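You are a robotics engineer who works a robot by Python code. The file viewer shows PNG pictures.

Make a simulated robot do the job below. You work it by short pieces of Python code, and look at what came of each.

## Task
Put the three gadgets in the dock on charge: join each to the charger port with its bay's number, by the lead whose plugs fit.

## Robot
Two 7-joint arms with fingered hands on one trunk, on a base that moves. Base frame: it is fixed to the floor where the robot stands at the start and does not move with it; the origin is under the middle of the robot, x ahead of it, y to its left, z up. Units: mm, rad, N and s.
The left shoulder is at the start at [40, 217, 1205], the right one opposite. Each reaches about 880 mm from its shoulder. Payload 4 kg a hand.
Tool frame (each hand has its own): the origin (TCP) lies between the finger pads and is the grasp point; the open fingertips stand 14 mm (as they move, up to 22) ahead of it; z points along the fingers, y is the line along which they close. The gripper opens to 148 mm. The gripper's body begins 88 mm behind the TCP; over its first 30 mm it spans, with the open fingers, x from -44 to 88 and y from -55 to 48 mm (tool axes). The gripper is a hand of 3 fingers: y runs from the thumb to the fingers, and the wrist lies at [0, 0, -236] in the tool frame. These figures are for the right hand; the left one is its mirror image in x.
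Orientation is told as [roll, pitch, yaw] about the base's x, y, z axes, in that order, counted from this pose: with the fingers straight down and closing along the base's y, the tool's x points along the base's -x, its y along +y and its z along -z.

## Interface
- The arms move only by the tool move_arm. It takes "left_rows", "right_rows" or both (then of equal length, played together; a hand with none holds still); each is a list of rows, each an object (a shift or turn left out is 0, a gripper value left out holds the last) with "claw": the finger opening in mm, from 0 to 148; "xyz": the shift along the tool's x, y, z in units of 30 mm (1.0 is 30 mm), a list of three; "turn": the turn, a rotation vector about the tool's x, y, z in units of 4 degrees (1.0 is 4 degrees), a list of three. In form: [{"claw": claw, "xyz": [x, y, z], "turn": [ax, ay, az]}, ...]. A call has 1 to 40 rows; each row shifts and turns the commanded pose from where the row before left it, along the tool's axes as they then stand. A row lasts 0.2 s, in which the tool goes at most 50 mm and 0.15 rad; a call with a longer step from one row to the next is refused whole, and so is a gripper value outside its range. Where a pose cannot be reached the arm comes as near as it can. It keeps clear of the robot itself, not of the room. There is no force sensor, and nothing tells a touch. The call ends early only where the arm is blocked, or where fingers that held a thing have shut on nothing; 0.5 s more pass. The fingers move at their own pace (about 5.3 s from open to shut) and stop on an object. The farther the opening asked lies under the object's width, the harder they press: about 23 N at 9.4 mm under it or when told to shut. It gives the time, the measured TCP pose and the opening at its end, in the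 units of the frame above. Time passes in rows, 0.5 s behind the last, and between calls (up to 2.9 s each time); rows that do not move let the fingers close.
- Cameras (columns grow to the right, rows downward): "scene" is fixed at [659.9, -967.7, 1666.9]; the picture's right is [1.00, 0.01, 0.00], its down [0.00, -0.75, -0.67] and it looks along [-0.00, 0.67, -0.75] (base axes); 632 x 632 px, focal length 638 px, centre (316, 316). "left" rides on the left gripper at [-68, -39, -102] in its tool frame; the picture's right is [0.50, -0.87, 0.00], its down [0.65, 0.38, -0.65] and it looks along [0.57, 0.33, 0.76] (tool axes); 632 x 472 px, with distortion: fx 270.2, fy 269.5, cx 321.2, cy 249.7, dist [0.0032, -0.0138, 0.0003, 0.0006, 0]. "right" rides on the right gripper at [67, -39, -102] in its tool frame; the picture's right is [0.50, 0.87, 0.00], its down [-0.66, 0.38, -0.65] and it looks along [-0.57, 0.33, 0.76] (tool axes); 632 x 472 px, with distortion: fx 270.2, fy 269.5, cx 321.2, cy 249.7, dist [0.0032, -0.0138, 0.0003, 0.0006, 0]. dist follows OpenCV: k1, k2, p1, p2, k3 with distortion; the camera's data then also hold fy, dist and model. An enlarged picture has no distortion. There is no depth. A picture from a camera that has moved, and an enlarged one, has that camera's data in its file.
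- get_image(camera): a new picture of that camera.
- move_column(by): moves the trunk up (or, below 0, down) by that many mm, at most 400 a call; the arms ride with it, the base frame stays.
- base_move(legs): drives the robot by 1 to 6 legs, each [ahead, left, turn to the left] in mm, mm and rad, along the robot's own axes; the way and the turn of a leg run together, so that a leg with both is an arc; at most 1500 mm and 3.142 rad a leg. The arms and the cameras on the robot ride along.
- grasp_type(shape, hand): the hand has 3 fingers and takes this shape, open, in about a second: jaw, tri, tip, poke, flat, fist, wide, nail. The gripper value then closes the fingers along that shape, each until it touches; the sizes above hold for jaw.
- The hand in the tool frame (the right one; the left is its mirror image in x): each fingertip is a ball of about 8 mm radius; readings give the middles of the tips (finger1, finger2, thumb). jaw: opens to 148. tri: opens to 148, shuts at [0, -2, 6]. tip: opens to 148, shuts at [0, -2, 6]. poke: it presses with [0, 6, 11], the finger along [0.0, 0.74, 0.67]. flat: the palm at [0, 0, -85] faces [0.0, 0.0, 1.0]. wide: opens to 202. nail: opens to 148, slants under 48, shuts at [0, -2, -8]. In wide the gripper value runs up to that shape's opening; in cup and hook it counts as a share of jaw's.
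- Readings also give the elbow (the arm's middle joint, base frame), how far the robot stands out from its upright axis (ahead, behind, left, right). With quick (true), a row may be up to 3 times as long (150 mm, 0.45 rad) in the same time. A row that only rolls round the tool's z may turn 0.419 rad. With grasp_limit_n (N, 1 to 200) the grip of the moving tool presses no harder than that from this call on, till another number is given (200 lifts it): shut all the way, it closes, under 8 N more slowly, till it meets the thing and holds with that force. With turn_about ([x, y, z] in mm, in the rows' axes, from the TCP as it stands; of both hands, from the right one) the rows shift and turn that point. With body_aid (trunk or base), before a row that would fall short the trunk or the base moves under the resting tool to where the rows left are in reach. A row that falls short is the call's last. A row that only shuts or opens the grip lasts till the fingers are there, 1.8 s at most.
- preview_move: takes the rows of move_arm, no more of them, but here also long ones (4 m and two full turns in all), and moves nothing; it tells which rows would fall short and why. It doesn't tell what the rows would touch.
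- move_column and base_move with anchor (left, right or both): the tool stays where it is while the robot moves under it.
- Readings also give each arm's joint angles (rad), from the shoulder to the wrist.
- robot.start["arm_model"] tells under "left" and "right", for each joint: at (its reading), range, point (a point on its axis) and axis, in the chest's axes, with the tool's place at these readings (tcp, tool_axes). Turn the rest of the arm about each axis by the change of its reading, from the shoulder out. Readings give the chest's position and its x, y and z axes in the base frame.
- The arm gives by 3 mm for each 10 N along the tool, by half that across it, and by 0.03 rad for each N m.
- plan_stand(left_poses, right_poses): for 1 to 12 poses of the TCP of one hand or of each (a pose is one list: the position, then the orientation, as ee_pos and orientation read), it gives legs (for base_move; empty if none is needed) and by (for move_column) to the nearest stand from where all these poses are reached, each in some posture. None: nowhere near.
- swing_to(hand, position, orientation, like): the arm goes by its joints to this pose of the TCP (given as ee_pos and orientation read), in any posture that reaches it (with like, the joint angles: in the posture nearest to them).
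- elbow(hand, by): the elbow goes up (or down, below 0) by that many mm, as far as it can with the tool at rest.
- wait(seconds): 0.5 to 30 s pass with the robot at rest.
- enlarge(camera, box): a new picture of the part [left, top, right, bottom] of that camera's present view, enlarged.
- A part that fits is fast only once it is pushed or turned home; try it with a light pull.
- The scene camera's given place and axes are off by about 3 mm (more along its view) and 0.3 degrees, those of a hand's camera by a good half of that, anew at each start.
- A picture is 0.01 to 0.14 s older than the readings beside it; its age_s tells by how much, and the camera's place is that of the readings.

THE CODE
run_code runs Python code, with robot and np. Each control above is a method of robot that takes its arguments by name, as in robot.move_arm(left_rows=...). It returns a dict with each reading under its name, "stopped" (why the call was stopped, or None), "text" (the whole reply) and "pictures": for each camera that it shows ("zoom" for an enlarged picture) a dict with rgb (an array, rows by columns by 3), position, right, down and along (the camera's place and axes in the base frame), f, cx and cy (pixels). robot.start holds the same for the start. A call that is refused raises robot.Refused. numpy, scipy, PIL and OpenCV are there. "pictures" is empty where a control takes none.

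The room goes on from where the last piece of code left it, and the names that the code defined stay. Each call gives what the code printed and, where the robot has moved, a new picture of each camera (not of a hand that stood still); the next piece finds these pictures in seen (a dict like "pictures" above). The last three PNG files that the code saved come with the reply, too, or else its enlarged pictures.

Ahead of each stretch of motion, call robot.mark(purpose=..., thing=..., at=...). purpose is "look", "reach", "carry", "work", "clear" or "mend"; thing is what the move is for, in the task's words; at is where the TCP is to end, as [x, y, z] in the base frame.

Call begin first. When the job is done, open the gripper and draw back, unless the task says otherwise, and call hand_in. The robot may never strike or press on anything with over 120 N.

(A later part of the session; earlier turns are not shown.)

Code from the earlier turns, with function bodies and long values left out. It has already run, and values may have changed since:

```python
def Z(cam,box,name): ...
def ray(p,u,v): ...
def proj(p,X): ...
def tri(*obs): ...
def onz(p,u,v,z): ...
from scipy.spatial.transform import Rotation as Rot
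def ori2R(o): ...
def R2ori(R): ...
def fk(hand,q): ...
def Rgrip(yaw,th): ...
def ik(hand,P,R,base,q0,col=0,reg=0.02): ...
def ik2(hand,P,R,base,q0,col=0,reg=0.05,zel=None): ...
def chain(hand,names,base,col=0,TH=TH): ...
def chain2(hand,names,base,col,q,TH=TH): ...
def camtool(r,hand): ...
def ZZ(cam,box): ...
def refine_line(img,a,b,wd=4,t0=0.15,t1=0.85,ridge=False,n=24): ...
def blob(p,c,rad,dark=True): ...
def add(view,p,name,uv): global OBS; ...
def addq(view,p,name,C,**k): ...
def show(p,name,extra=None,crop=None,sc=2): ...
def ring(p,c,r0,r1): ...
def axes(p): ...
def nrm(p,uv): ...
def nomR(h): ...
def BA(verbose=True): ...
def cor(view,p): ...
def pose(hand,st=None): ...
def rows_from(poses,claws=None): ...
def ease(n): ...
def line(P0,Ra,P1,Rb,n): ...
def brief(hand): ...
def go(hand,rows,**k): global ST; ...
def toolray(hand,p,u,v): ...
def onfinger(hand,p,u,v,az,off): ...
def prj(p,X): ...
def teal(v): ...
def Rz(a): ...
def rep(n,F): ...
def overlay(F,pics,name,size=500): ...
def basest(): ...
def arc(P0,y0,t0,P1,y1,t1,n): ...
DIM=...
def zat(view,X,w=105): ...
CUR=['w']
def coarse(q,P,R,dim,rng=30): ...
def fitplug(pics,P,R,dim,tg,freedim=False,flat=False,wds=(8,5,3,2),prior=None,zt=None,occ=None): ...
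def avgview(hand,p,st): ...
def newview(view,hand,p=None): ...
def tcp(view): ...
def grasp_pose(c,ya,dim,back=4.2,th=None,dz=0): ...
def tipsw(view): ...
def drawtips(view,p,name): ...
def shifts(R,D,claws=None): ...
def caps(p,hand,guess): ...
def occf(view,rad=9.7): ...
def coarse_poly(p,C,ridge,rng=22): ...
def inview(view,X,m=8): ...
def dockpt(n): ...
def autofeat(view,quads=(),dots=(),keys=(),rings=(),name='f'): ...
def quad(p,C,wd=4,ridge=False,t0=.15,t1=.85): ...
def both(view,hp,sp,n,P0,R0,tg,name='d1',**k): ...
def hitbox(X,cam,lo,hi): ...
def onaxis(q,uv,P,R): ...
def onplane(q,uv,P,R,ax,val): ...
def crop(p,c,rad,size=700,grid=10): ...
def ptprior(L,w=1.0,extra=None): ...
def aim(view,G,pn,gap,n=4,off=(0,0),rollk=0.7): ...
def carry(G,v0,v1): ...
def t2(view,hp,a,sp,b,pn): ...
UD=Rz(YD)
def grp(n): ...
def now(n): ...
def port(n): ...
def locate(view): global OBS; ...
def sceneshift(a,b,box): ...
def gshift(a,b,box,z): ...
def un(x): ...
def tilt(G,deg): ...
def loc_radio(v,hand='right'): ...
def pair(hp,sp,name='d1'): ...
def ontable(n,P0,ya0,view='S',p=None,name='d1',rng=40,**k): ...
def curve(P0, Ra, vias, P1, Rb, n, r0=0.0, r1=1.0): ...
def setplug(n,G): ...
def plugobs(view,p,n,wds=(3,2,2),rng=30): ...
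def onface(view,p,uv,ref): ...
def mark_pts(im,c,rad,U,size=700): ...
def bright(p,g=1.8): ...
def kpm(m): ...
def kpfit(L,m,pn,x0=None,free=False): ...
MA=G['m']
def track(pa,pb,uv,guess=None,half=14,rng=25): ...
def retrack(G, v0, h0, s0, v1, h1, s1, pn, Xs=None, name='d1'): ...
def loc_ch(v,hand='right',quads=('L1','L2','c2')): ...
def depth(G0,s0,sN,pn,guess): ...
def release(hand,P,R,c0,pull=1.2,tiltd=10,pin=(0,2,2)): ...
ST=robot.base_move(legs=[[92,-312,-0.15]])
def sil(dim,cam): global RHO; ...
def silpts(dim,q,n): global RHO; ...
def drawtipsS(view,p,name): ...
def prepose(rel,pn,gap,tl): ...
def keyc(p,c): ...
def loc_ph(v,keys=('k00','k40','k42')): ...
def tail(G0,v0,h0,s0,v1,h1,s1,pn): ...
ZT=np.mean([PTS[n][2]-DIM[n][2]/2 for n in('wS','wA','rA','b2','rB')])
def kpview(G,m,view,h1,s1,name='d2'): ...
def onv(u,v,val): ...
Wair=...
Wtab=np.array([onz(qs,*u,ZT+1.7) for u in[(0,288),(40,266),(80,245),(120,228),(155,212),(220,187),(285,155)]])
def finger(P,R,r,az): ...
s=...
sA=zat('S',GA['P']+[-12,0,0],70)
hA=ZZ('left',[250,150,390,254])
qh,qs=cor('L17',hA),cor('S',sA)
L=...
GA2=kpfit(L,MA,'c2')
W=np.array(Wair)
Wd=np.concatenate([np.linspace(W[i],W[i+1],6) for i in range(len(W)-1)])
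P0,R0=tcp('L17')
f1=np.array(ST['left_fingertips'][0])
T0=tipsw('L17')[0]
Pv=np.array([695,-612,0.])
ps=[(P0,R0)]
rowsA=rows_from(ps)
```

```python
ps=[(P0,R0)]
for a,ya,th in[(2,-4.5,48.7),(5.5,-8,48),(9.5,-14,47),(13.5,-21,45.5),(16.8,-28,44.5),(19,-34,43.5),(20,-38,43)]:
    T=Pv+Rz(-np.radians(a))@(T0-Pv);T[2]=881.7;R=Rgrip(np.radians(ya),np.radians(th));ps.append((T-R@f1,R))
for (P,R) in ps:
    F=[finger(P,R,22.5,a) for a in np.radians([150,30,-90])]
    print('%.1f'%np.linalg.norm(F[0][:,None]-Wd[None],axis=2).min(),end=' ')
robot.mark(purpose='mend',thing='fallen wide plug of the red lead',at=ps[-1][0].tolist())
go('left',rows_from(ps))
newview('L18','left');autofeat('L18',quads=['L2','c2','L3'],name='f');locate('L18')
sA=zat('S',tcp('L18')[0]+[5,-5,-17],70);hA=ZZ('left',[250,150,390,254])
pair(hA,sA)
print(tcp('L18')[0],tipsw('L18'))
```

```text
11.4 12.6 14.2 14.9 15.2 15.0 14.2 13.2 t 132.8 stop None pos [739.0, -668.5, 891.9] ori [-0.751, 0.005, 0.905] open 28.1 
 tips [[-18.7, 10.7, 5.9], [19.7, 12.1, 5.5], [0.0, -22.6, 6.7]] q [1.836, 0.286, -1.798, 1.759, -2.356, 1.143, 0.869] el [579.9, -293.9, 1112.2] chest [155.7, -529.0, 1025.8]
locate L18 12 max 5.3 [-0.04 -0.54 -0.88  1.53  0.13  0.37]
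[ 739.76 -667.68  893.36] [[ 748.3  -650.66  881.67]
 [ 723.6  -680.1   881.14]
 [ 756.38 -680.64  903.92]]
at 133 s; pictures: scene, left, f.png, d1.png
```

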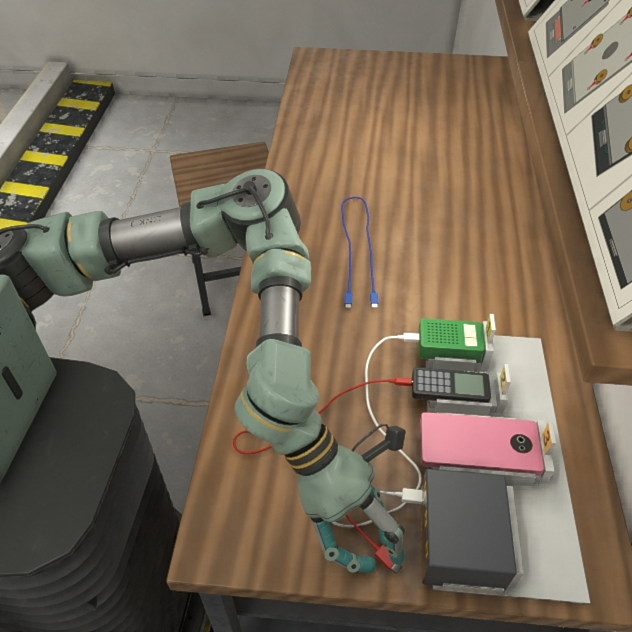

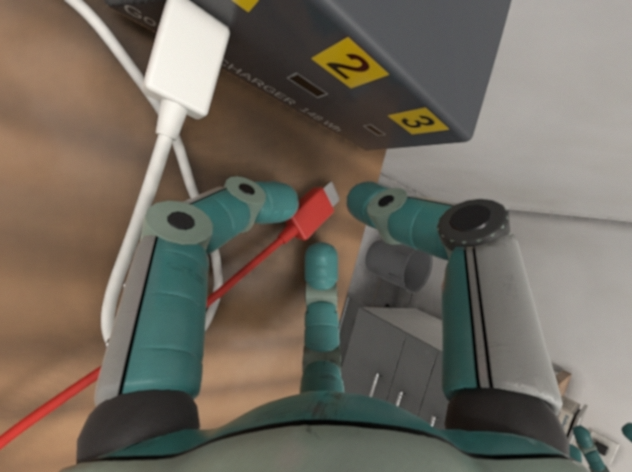

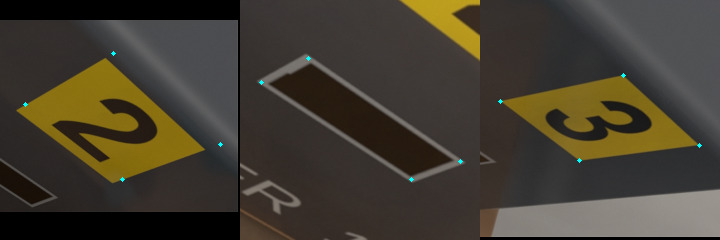

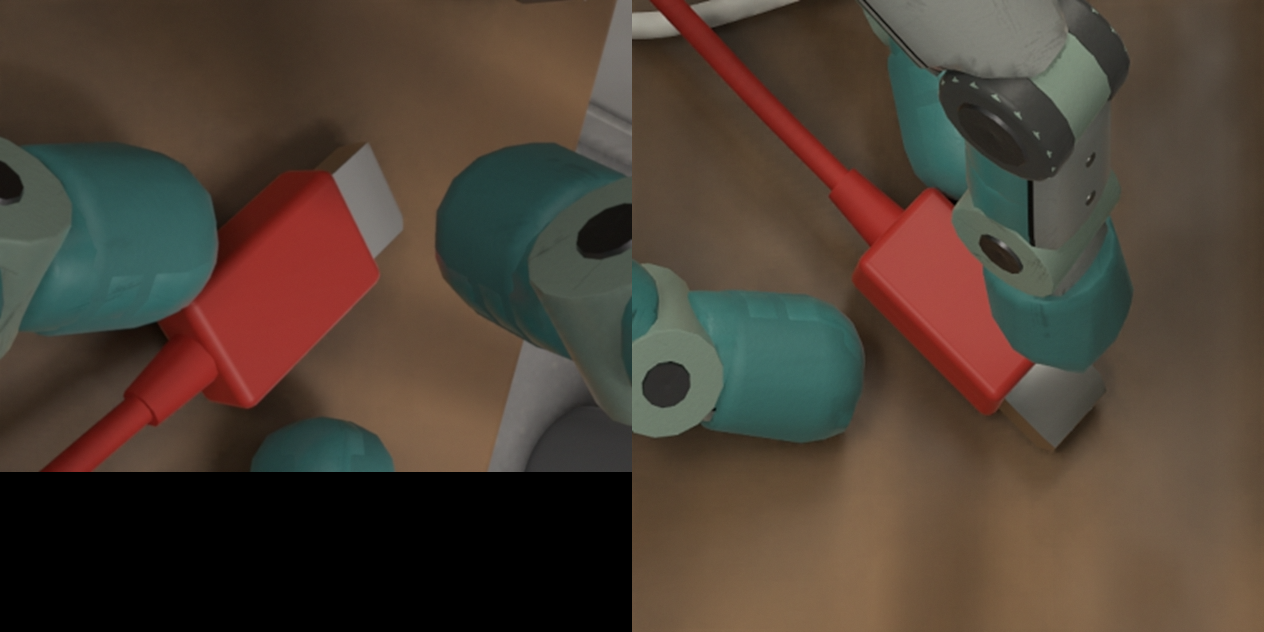

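```python
newview('L18','left');autofeat('L18',quads=['c2','L3','c3'],name=None);locate('L18')
qh,qs=cor('L18',hA),cor('S',sA)
L=[(qh,'tl',np.array([369.,142.5])),(qh,'tr',np.array([403.5,220.5])),(qh,'s',np.array([142.,408.])),(qs,'tl',np.array([475.,387.])),(qs,'tr',np.array([425.,448.])),(qs,'s',np.array([207.,180.]))]
GA3=kpfit(L,MA,'c2');GA3['dim']=np.array(DIM['rA']);print(GA3['P'],Rot.from_matrix(GA3['R']).as_euler('xyz',degrees=True))
kpview(GA3,MA,'L18',hA,sA)
print(((tipsw('L18')-GA3['P'])@GA3['R']).round(1),tipsw('L18'))
GA4=both('L18',hA,sA,'rA',GA3['P'],GA3['R'],[9.3,12.1,4.5],name='d1',rng=8,prior=ptprior([(q,kpm(MA)[k],u) for q,k,u in L]))
print(((tipsw('L18')-GA4['P'])@GA4['R']).round(1))
```

```text
locate L18 12 max 1.9 [ 0.   -0.59 -0.94  1.25 -0.27  0.77]
tip [-26.39 -46.61 -27.81] rpy [  0.73   6.47 -40.02] res 3.5 
[ 755.34 -678.98  875.74] [  0.73   6.47 -44.6 ]
[[-25.4  15.3   2.9]
 [-22.3 -23.    3.2]
 [ -1.3  -0.1  28.3]] [[ 748.33 -650.62  881.71]
 [ 723.61 -680.04  881.17]
 [ 756.39 -680.61  903.95]]
tri [ 755.47 -679.    875.42] [0.1, 0.1]
rA [ 755.39 -679.    875.55] rpy [  0.43   6.3  -44.56] dim [25.6  15.75  8.88] bottom 872.52 rms 0.42 [40, 28] sd [0.04 0.04 0.07 0.22 0.22 0.05]
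[[-25.5  15.3   3.3]
 [-22.4 -23.    3.4]
 [ -1.3  -0.2  28.4]]
at 133 s; pictures: d2.png, d1.png
```

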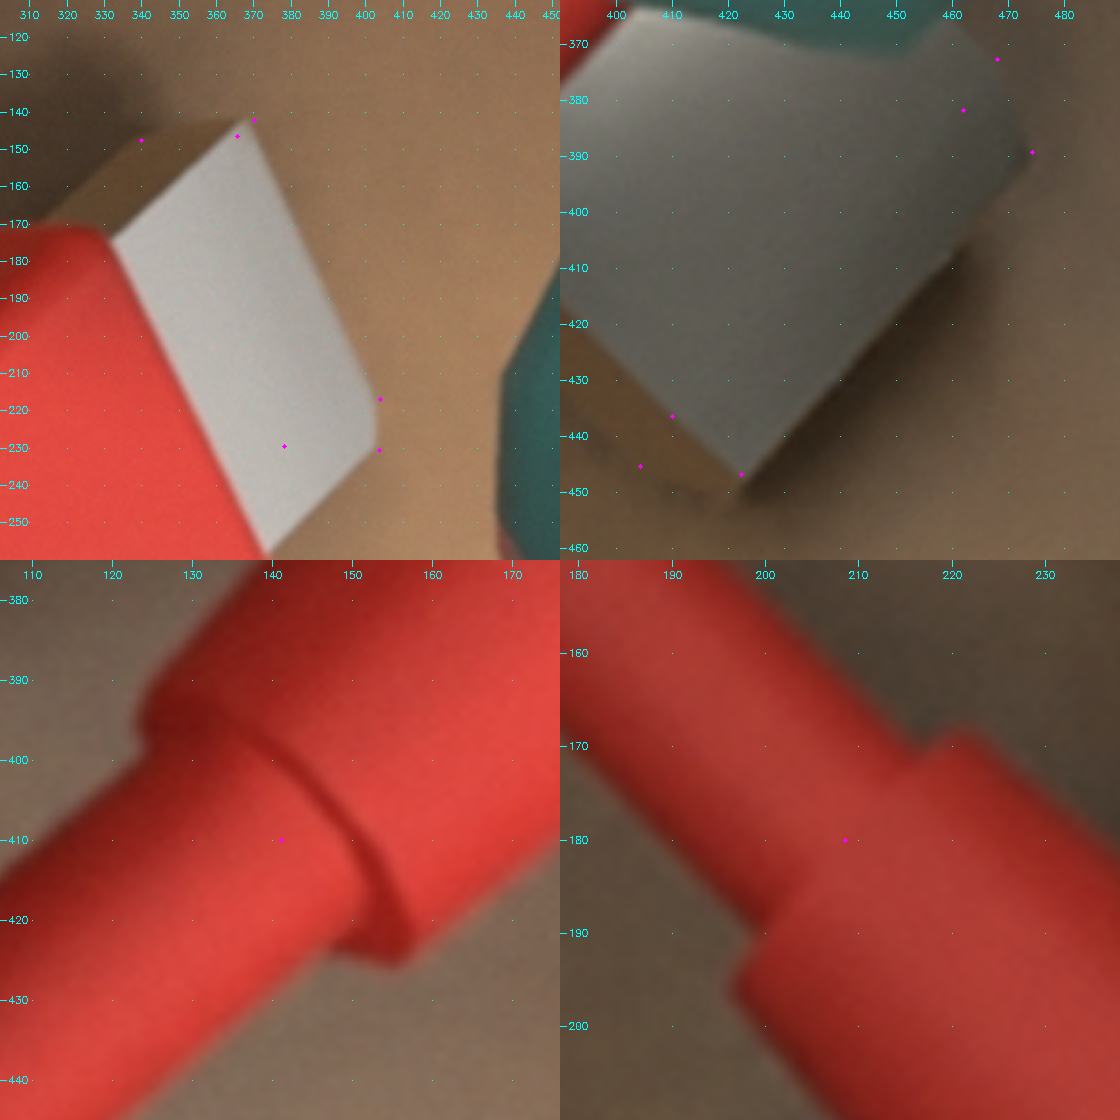

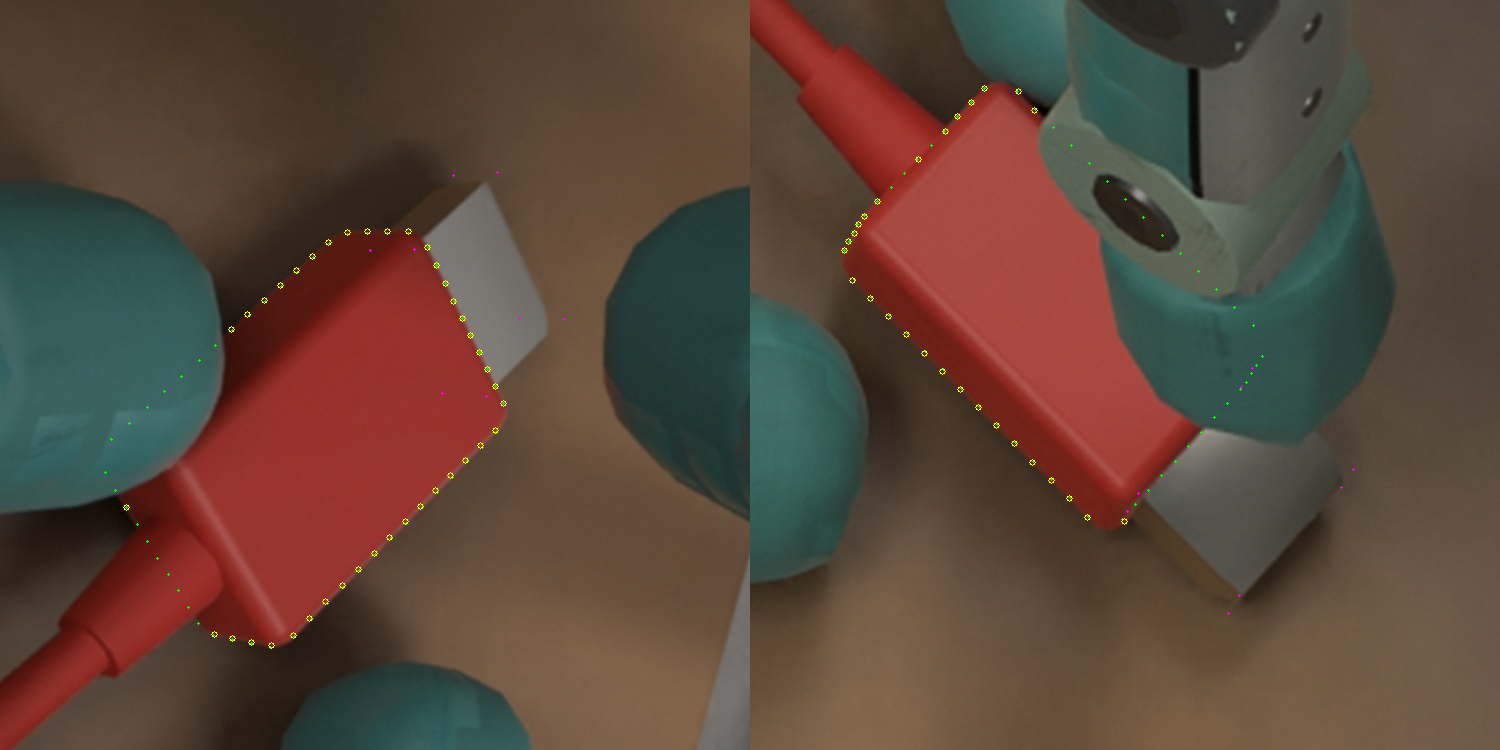

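```python
P0,R0=tcp('L18');G=GA4;ft=np.array(ST['left_fingertips']);mid=ft[:2].mean(0)
Rn=Rz(np.radians(-4.8))@R0
pin=G['P']+G['R']@[-20.5,-0.2,0];pin[2]=ZT+8+1.2
Pn=pin-Rn@[0.3,8.6,5.8]
print(Pn-P0)
ps=line(P0,R0,Pn,Rn,3)
robot.mark(purpose='reach',thing='wide plug of the red lead',at=Pn.tolist())
go('left',rows_from(ps,[None,None,23]),grasp_limit_n=15)
loc_ch('L19','left',('c2','L3','c3'))
hB=ZZ('left',[250,150,390,254]);sB=zat('S',tcp('L18')[0]+[5,-5,-17],70)
GA5=both('L19',hB,sB,'rA',G['P'],G['R'],[9.3,12.1,4.5],name='d1',rng=15)
print(((tipsw('L19')-GA5['P'])@GA5['R']).round(1),tipsw('L19'))
```

```text
[ 2.87  1.46 -3.32]
t 134.0 stop None pos [741.3, -668.5, 889.6] ori [-0.751, 0.004, 0.827] open 22.7 
 tips [[-17.5, 8.5, 6.3], [16.0, 8.7, 5.8], [-0.4, -19.7, 5.4]] q [1.817, 0.312, -1.791, 1.744, -2.3, 1.073, 0.77] el [579.5, -280.7, 1108.1] chest [155.6, -529.1, 1025.8]
locate L19 12 max 1.9 [-0.5  -0.39 -0.73  0.96 -0.55  1.06]
tri [ 755.98 -680.55  875.34] [0.14, 0.14]
rA [ 755.8  -680.95  875.37] rpy [  0.61   3.69 -46.6 ] dim [25.61 15.75  8.88] bottom 871.76 rms 0.3 [40, 21] sd [0.06 0.07 0.13 0.29 0.34 0.14]
[[-22.8  17.1   2.5]
 [-21.  -16.4   3.2]
 [ -3.    1.7  23.9]] [[ 752.66 -652.84  879.5 ]
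 [ 729.63 -677.17  879.79]
 [ 755.83 -678.94  899.44]]
at 134 s; pictures: scene, left, d1.png
```

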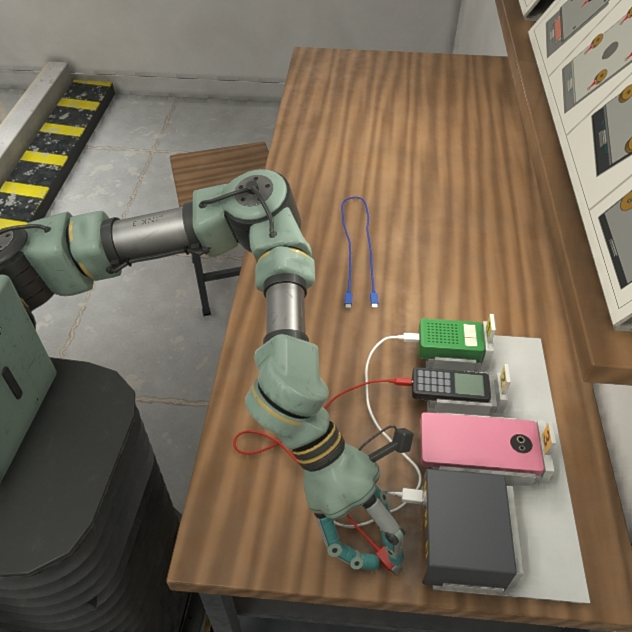

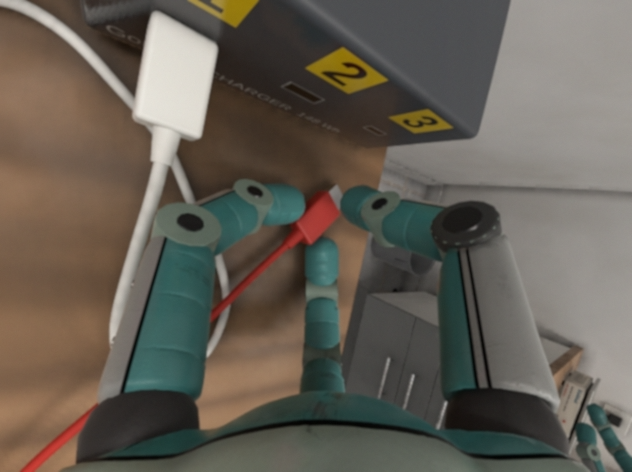

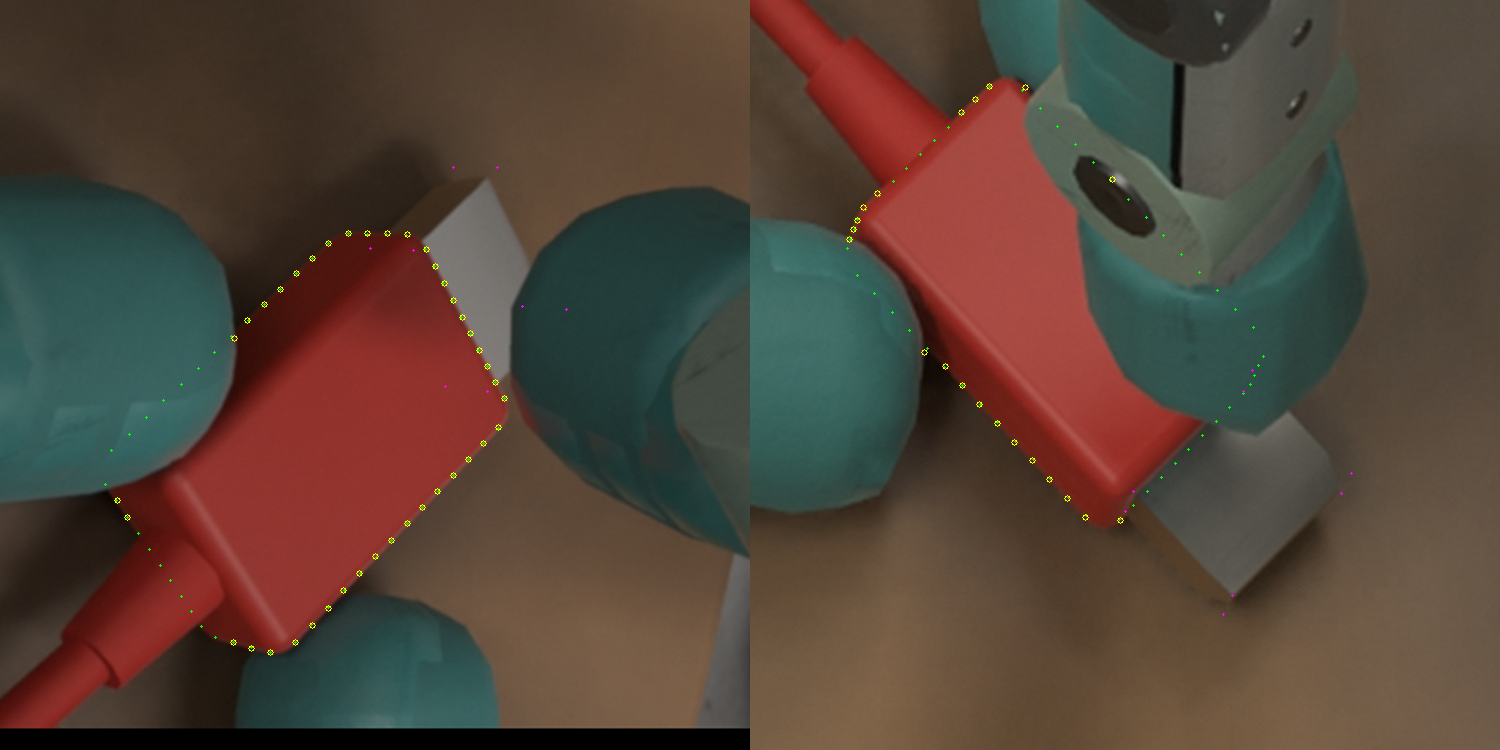

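```python
P0,R0=tcp('L19');G=GA5;u=Rz(np.radians(-46.6))[:,0];mid=np.array([-.7,8.6,6])
X=P0+R0@mid;R1=Rz(np.radians(-2.5))@R0;ps=[(P0,R0)]
for du,dz in[(1.2,-.8),(0.1,-1.0),(0,-1.4),(0,-1.4),(0,-1.0)]:
    X=X+u*du+[0,0,dz];ps.append((X-R1@mid,R1))
robot.mark(purpose='reach',thing='wide plug of the red lead',at=ps[-1][0].tolist())
go('left',rows_from(ps,[None,None,19.5,16.3,13]),grasp_limit_n=15)
loc_ch('L20','left',('c2','L3','c3'))
hC=ZZ('left',[250,150,390,254]);sC=zat('S',tcp('L18')[0]+[5,-5,-17],70)
GA6=both('L20',hC,sC,'rA',G['P'],G['R'],[9.3,12.1,4.5],name='d1',rng=15)
print(((tipsw('L20')-GA6['P'])@GA6['R']).round(1),tipsw('L20'))
```

```text
t 136.0 stop None pos [742.0, -668.2, 883.2] ori [-0.749, 0.001, 0.779] open 15.7 
 tips [[-13.6, 2.8, 3.5], [13.2, 2.0, 4.4], [-0.2, -6.8, 2.1]] q [1.799, 0.323, -1.787, 1.733, -2.274, 1.035, 0.716] el [580.0, -279.0, 1098.2] chest [155.6, -528.9, 1025.8]
locate L20 12 max 2.4 [-0.35 -0.85 -0.5   1.27  0.06  0.15]
tri [ 757.21 -682.07  872.33] [1.52, 1.52]
rA [ 757.35 -682.06  872.32] rpy [  0.62   3.67 -46.71] dim [25.6  15.75  8.88] bottom 868.7 rms 0.0 [1] sd [13.2  49.91 49.99 50.   49.96 48.37]
[[-21.1  13.2   5.9]
 [-19.3 -13.6   6.2]
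 [-15.2   0.   14. ]] [[ 752.68 -658.    879.66]
 [ 734.49 -677.72  879.55]
 [ 747.44 -671.74  887.23]]
at 136 s; pictures: scene, left, d1.png
```

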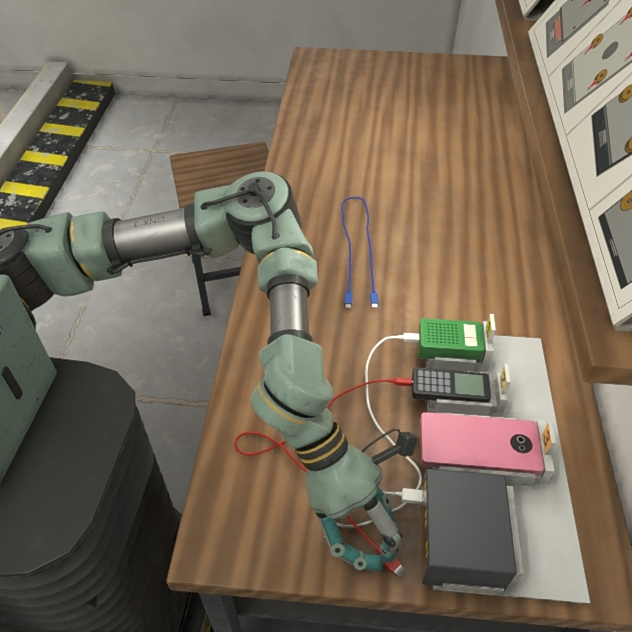

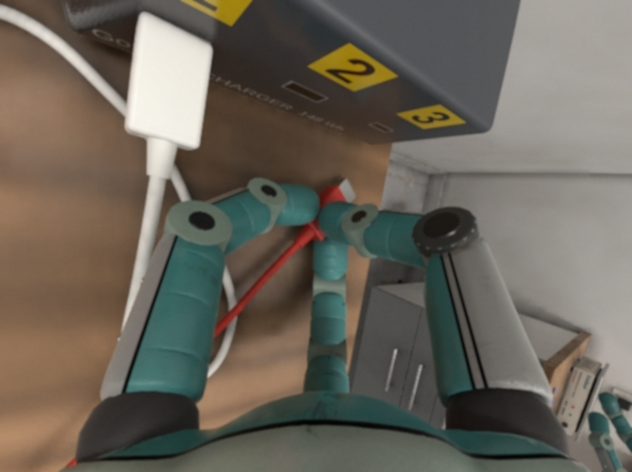

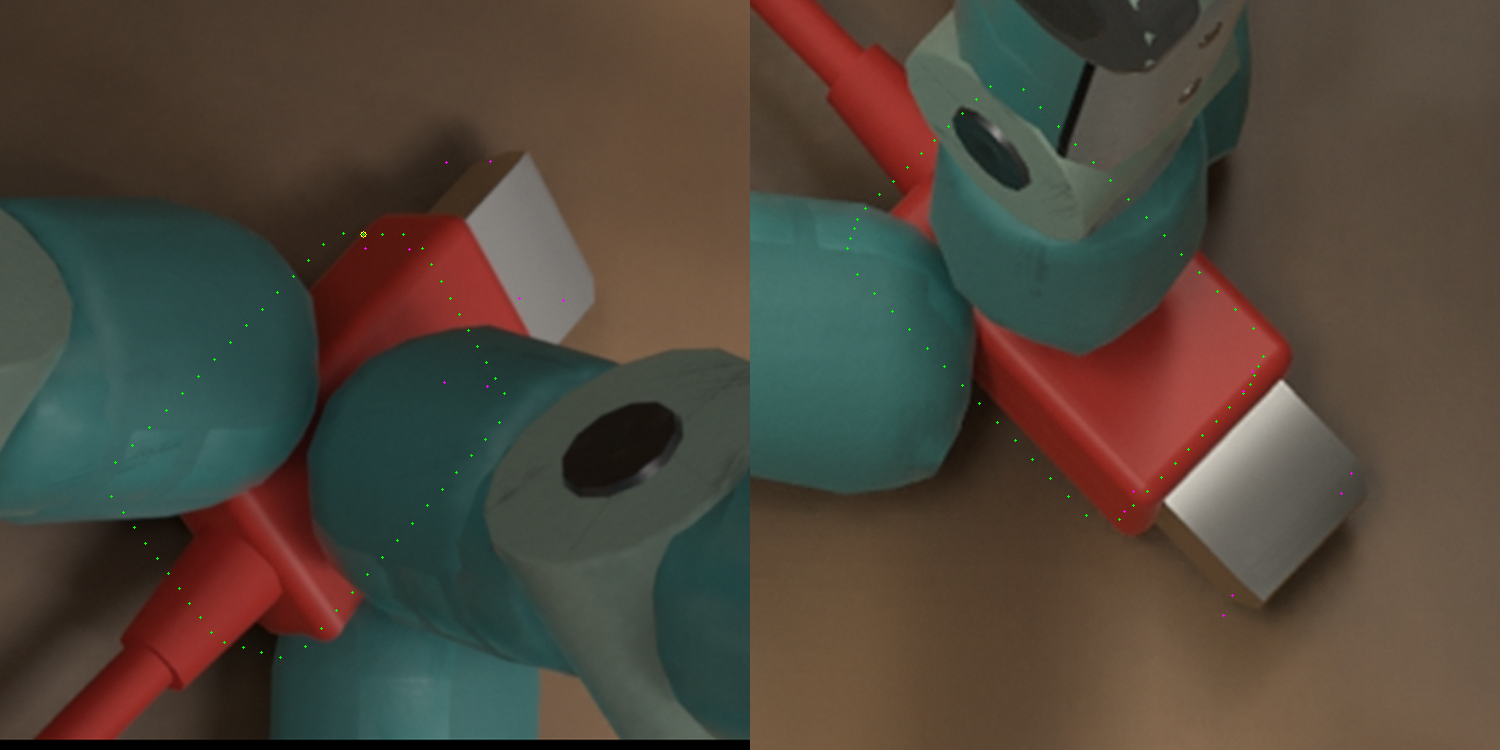

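```python
G=dict(GA5);G['P']=GA5['P']+[2,-1,0];G['R']=Rz(np.radians(-46.5))
kpview(G,MA,'L20',hC,sC)
```

```text
at 136 s; pictures: d2.png
```

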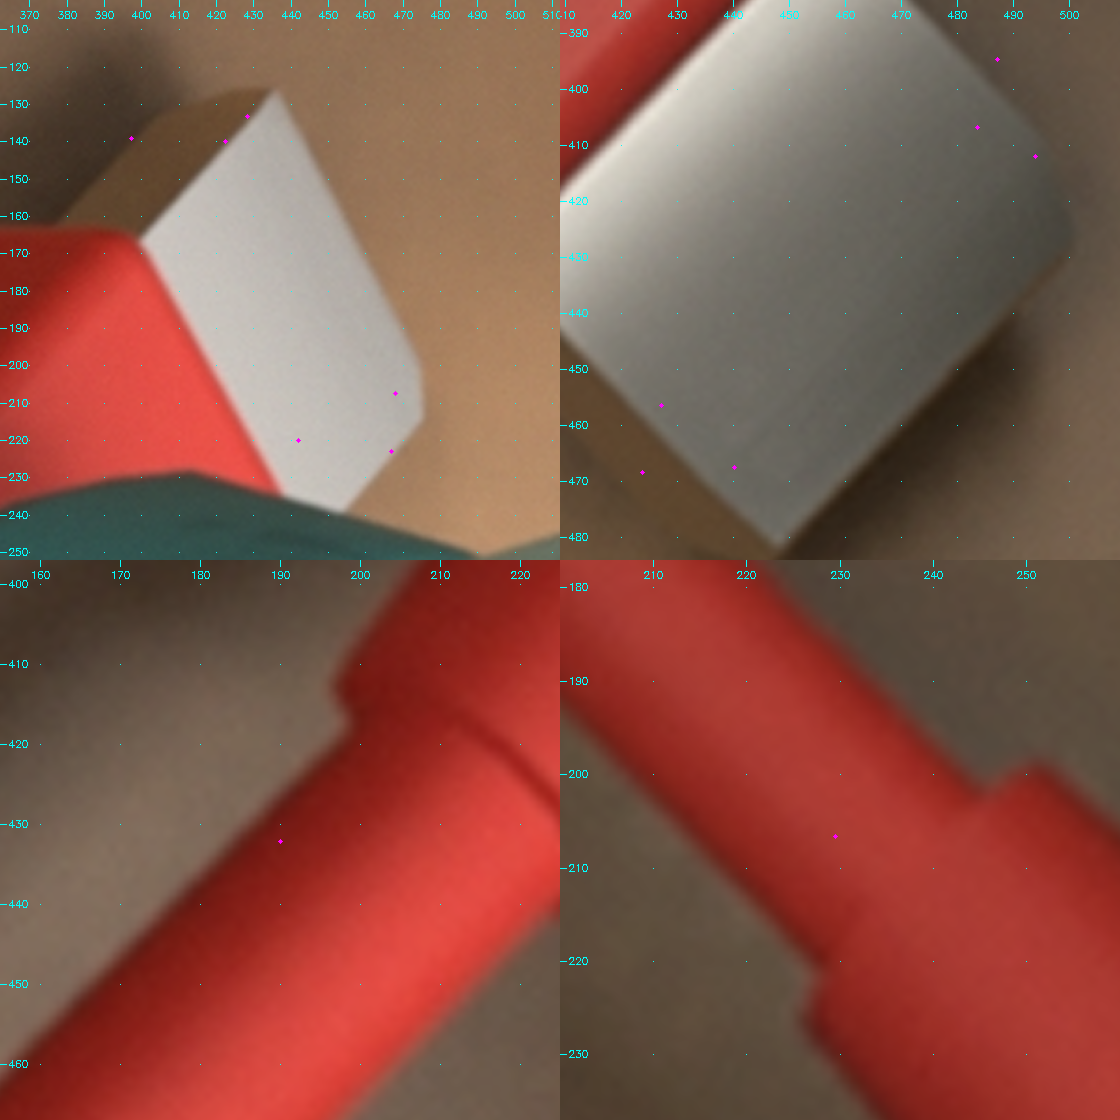

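```python
qh,qs=cor('L20',hC),cor('S',sC)
A=lambda *a:np.array(a,float)
L=[(qh,'tl',A(436.5,126)),(qh,'tr',A(474.5,200.5)),(qh,'cr',A(475.5,214.5)),(qh,'s',A(212,428)),(qs,'tl',A(501,426.5)),(qs,'tr',A(448,481.5)),(qs,'s',A(238.5,213))]
GA6=kpfit(L,MA,'c2');GA6['dim']=np.array(DIM['rA']);print(GA6['P'],Rot.from_matrix(GA6['R']).as_euler('xyz',degrees=True))
print(((tipsw('L20')-GA6['P'])@GA6['R']).round(1))
```

```text
tip [-22.85 -51.16 -27.74] rpy [ -0.05   3.21 -41.91] res 1.3 
[ 758.69 -683.55  875.28] [ -0.05   3.21 -46.48]
[[-22.9  13.2   3.1]
 [-21.1 -13.5   3.1]
 [-17.   -0.   11. ]]
at 136 s; pictures: none, as the robot has not moved
```

```python
P0,R0=tcp('L20');ps=[(P0,R0)];X=P0.copy()
for dz,a in[(2.5,0),(3.5,0),(4,1),(4.5,4),(4,8)]:
    X=X+[0,0,dz];ps.append((X.copy(),Rz(np.radians(a))@R0))
robot.mark(purpose='carry',thing='wide plug of the red lead',at=(port('c2')+UD@[-32,0,8]).tolist())
go('left',rows_from(ps))
loc_ch('L21','left',('c2','L3','c3'))
hD=ZZ('left',[250,150,390,254]);sD=zat('S',tcp('L21')[0]+[5,-5,-7],70)
pair(hD,sD)
for uv in[(436,126),(475,205),(212,428)]: print(track(hC,hD,uv))
GA7=retrack(GA6,'L20',hC,sC,'L21',hD,sD,'c2',Xs=[[9.3,5.44,1],[-34.77,0,0]],name='d2')
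```

```text
t 137.7 stop None pos [742.3, -668.1, 901.8] ori [-0.757, 0.005, 0.917] open 14.2 
 tips [[-14.4, 9.0, 6.7], [14.0, 8.4, 7.1], [-0.3, -15.8, 5.7]] q [1.862, 0.281, -1.806, 1.749, -2.334, 1.136, 0.876] el [575.3, -292.3, 1120.5] chest [157.7, -528.8, 1024.4]
locate L21 12 max 1.9 [ 0.01 -0.78 -0.33  1.05  0.54  1.06]
(array([397.67, 135.77]), 0.3)
(array([472.43, 197.87]), 0.25)
(array([195.57, 414.62]), 0.9)
0.33 [-26.96  11.76] | 0.7 [-26.93   8.1 ] | 0.74 [-27.76  -4.3 ] | 0.96 [-18.81   4.99] | 
tip [-22.08 -48.22 -12.62] rpy [ -0.36   2.36 -35.48] res 8.9 
pinch [[-23.7, 14.3, 0.8], [-21.7, -14.1, 1.0], [-6.5, 0.9, 19.3]]
at 138 s; pictures: scene, left, d1.png, d2.png
```

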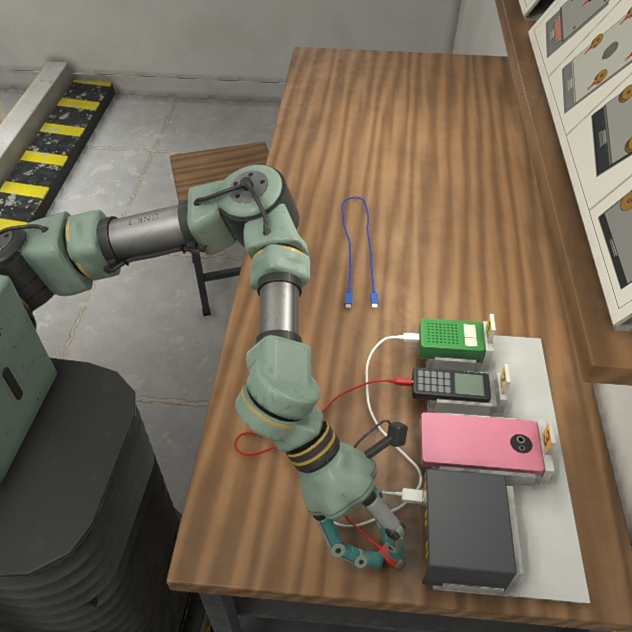

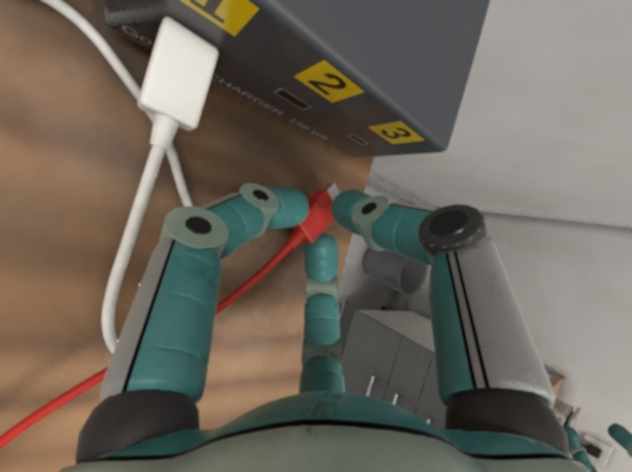

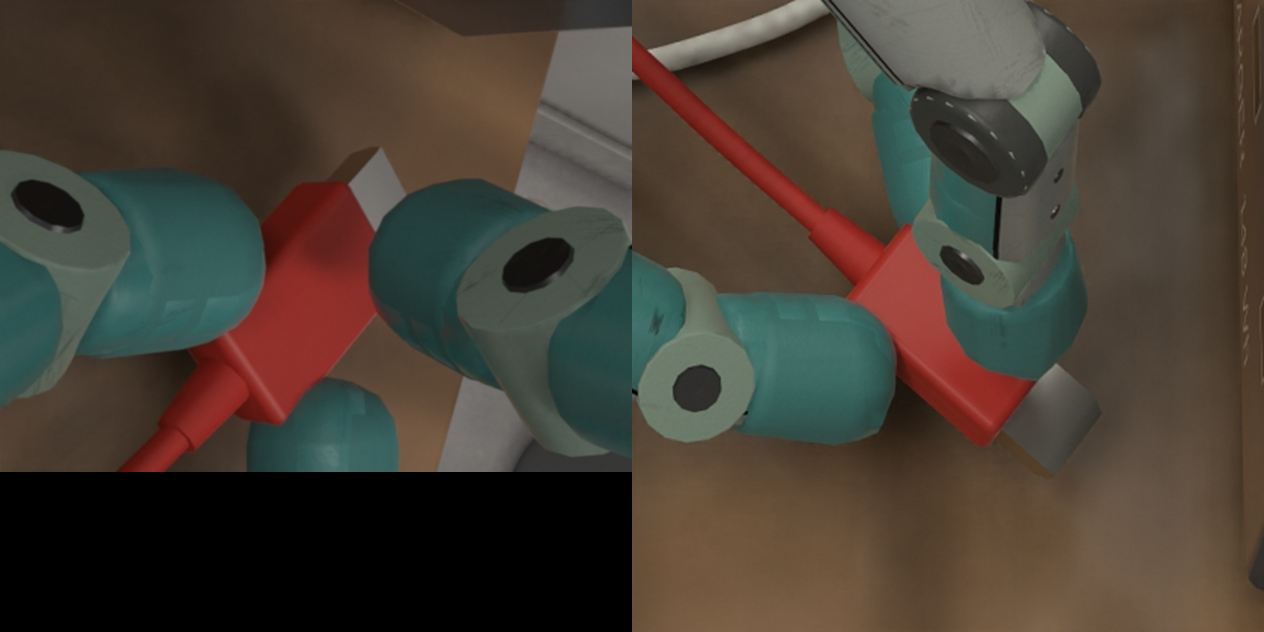

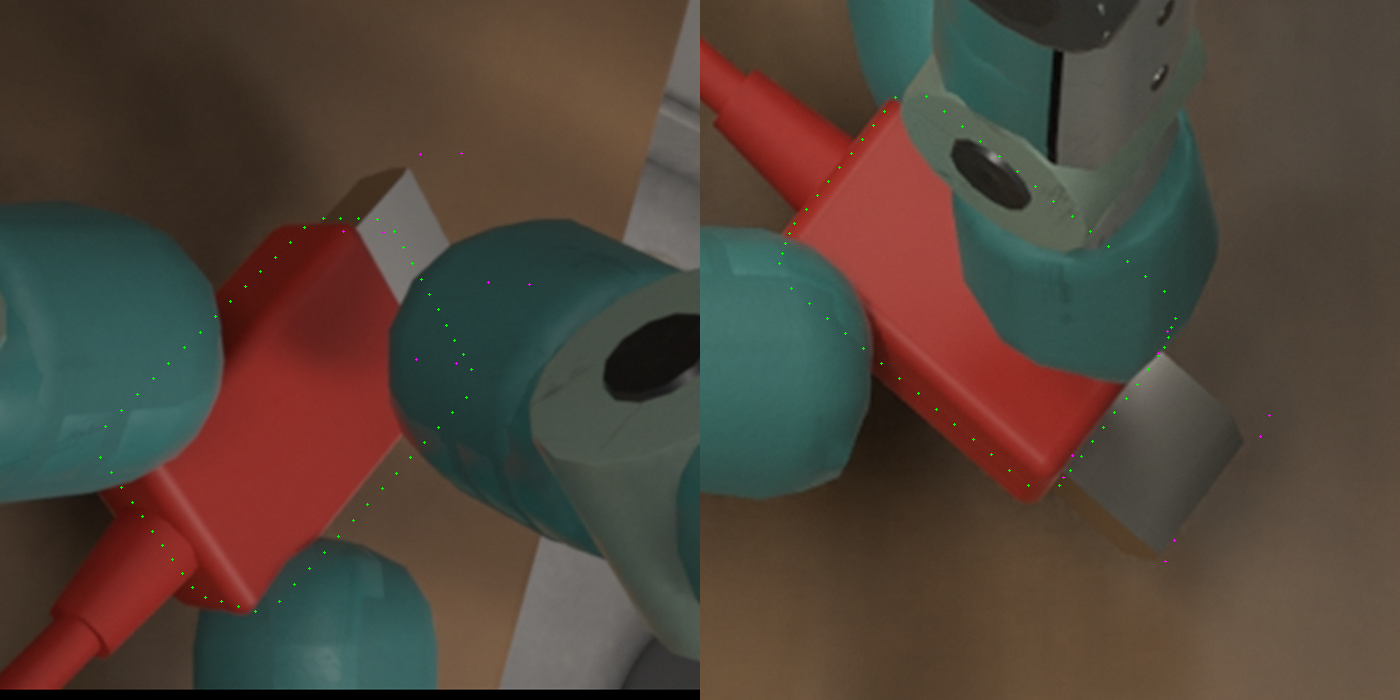

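```python
qh,qs=cor('L21',hD),cor('S',sD)
L=[(qh,'tl',A(381.5,147.5)),(qh,'s',A(177.5,438)),(qs,'tl',A(469,411)),(qs,'tr',A(422,474)),(qs,'s',A(188,222.5))]
GA7=kpfit(L,MA,'c2');GA7['dim']=np.array(DIM['rA'])
print(((tipsw('L21')-GA7['P'])@GA7['R']).round(1))
kpview(GA7,MA,'L21',hD,sD)
CUR[0]='r';GA8=fitplug([qh,qs],GA7['P'],GA7['R'],DIM['rA'],[9.3,12.1,4.5],wds=(4,3,2,2),occ=occf('L21',7.5),prior=ptprior([(q,kpm(MA)[k],u) for q,k,u in L]));rep('rA',GA8);overlay(GA8,[qh,qs],'d1',750)
print(((tipsw('L21')-GA8['P'])@GA8['R']).round(1))
```

```text
tip [-23.02 -47.67 -16.73] rpy [  0.51   7.41 -35.  ] res 2.2 
[[-22.9  14.6   1.9]
 [-21.2 -13.7   2.6]
 [ -7.6   1.4  22. ]]
rA [ 758.15 -680.83  886.68] rpy [  3.11   7.68 -39.42] dim [25.6  15.75  8.88] bottom 883.95 rms 0.4 [26, 15] sd [0.05 0.05 0.09 0.36 0.25 0.07]
[[-22.9  14.7   1.4]
 [-21.3 -13.6   3.4]
 [ -7.7   2.4  22.2]]
at 138 s; pictures: d2.png, d1.png
```

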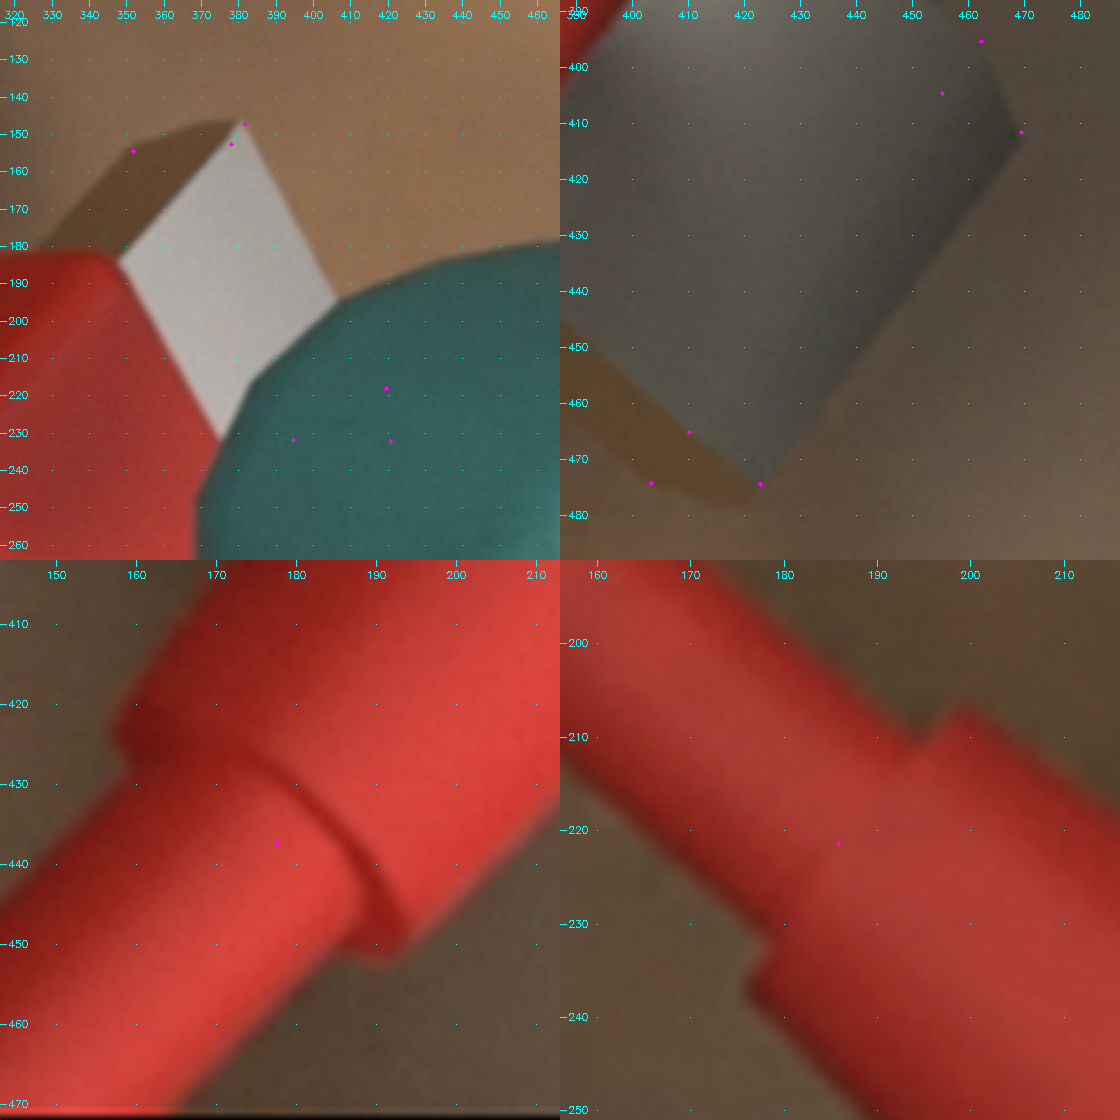

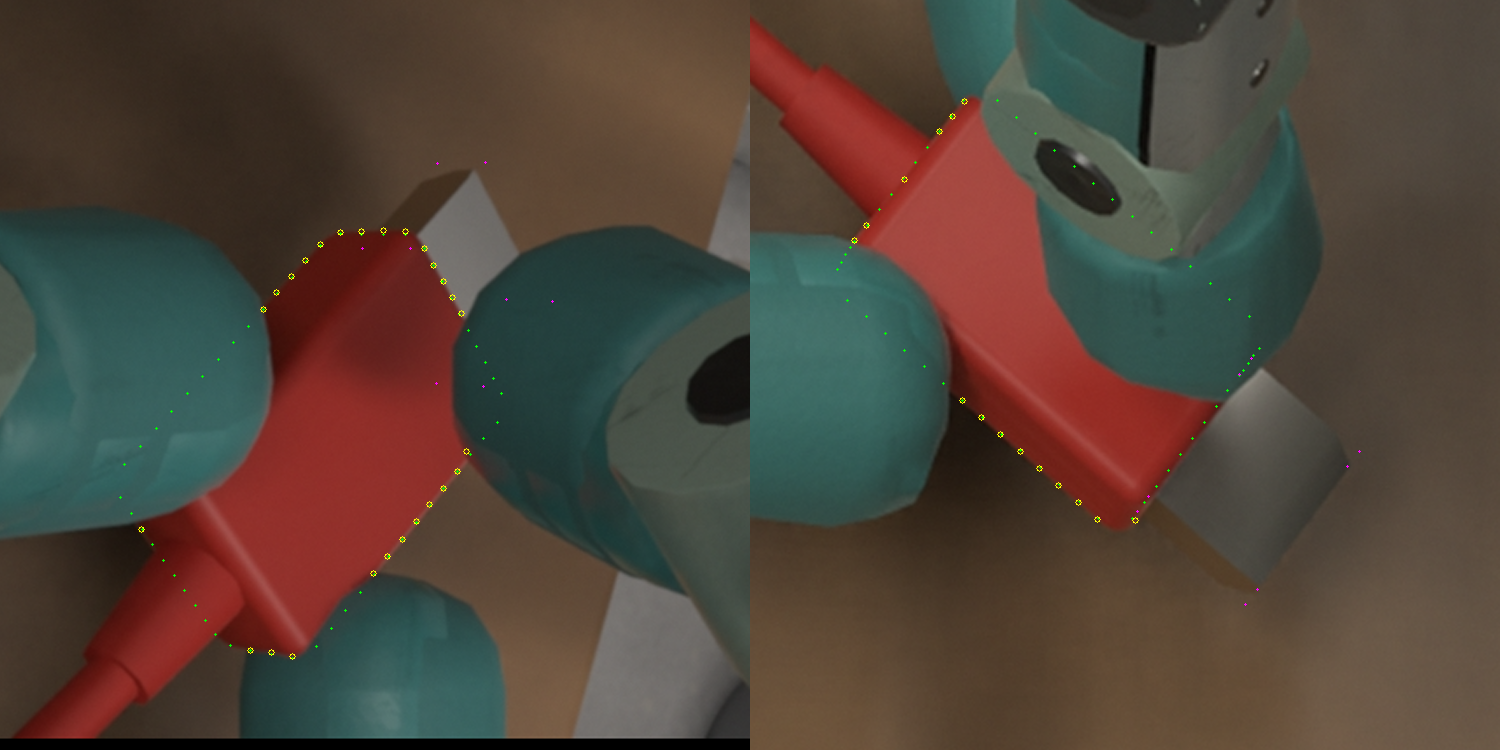

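```python
G=GA7;P0,R0=tcp('L21');dR=UD@G['R'].T;Pf=port('c2')+UD@[-6-9.3,0,0];P1=Pf+dR@(P0-G['P']);R1=dR@R0
ps=curve(P0,R0,[P0+[2,4,12]],P1,R1,9,0,.85)
for (P,R) in ps:
    F=[finger(P,R,17,a) for a in np.radians([150,30,-90])]
    tip=P+R@R0.T@(G['P']+G['R'][:,0]*9.3-P0)
    print('%.1f'%np.linalg.norm(F[0][:,None]-Wd[None],axis=2).min(),((tip-port('c2'))@UD).round(1),end=' | ')
rows=rows_from(ps)
pv=robot.preview_move(left_rows=rows+shifts(R1,[UD@[22,0,-2]]))['text'];print(pv)
if pv.startswith('every'):
    robot.mark(purpose='carry',thing='wide plug of the red lead',at=P1.tolist())
    go('left',rows)
    newview('L22','left');autofeat('L22',quads=['L1','c2'],name='f');locate('L22')
    hE=ZZ('left',[250,150,390,254]);sE=zat('S',port('c2')+UD@[-22,0,0],70)
    G=dict(GA7);G['P'],G['R']=carry(GA7,'L21','L22');kpview(G,MA,'L22',hE,sE);pair(hE,sE)
    for uv in[(381.5,147.5),(177.5,438)]: print(track(hD,hE,uv))
```

```text
21.1 [-23.  -47.7 -16.7] | 22.6 [-21.7 -45.7 -14.7] | 24.4 [-19.9 -42.6 -12.1] | 25.7 [-17.7 -38.   -9.3] | 26.3 [-15.3 -32.1  -6.5] | 25.5 [-12.9 -24.9  -4.1] | 23.6 [-10.6 -17.1  -2.1] | 20.8 [-8.6 -9.2 -0.7] | 16.9 [-7.1 -3.8 -0.2] | 13.9 [-6. -0.  0.] | every row is in reach
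left fingertips at the last pose, as now bent (base frame): [[776.0, -626.0, 903.0], [776.0, -654.0, 902.0], [790.0, -640.0, 921.0]]
t 140.4 stop None pos [753.8, -637.5, 913.5] ori [-0.882, 0.011, 1.527] open 14.2 
 tips [[-13.8, 6.7, 6.5], [14.0, 8.3, 6.4], [-0.3, -15.8, 5.7]] q [1.955, 0.091, -1.923, 1.745, -2.627, 1.644, 1.396] el [563.4, -359.2, 1152.3] chest [157.5, -529.2, 1024.5]
locate L22 8 max 2.8 [ 0.1  -0.31  0.16 -0.27  0.8  -0.42]
(array([388.51, 140.37]), 0.66)
(array([177.23, 428.84]), 0.92)
at 140 s; pictures: scene, left, f.png, d2.png, d1.png
```

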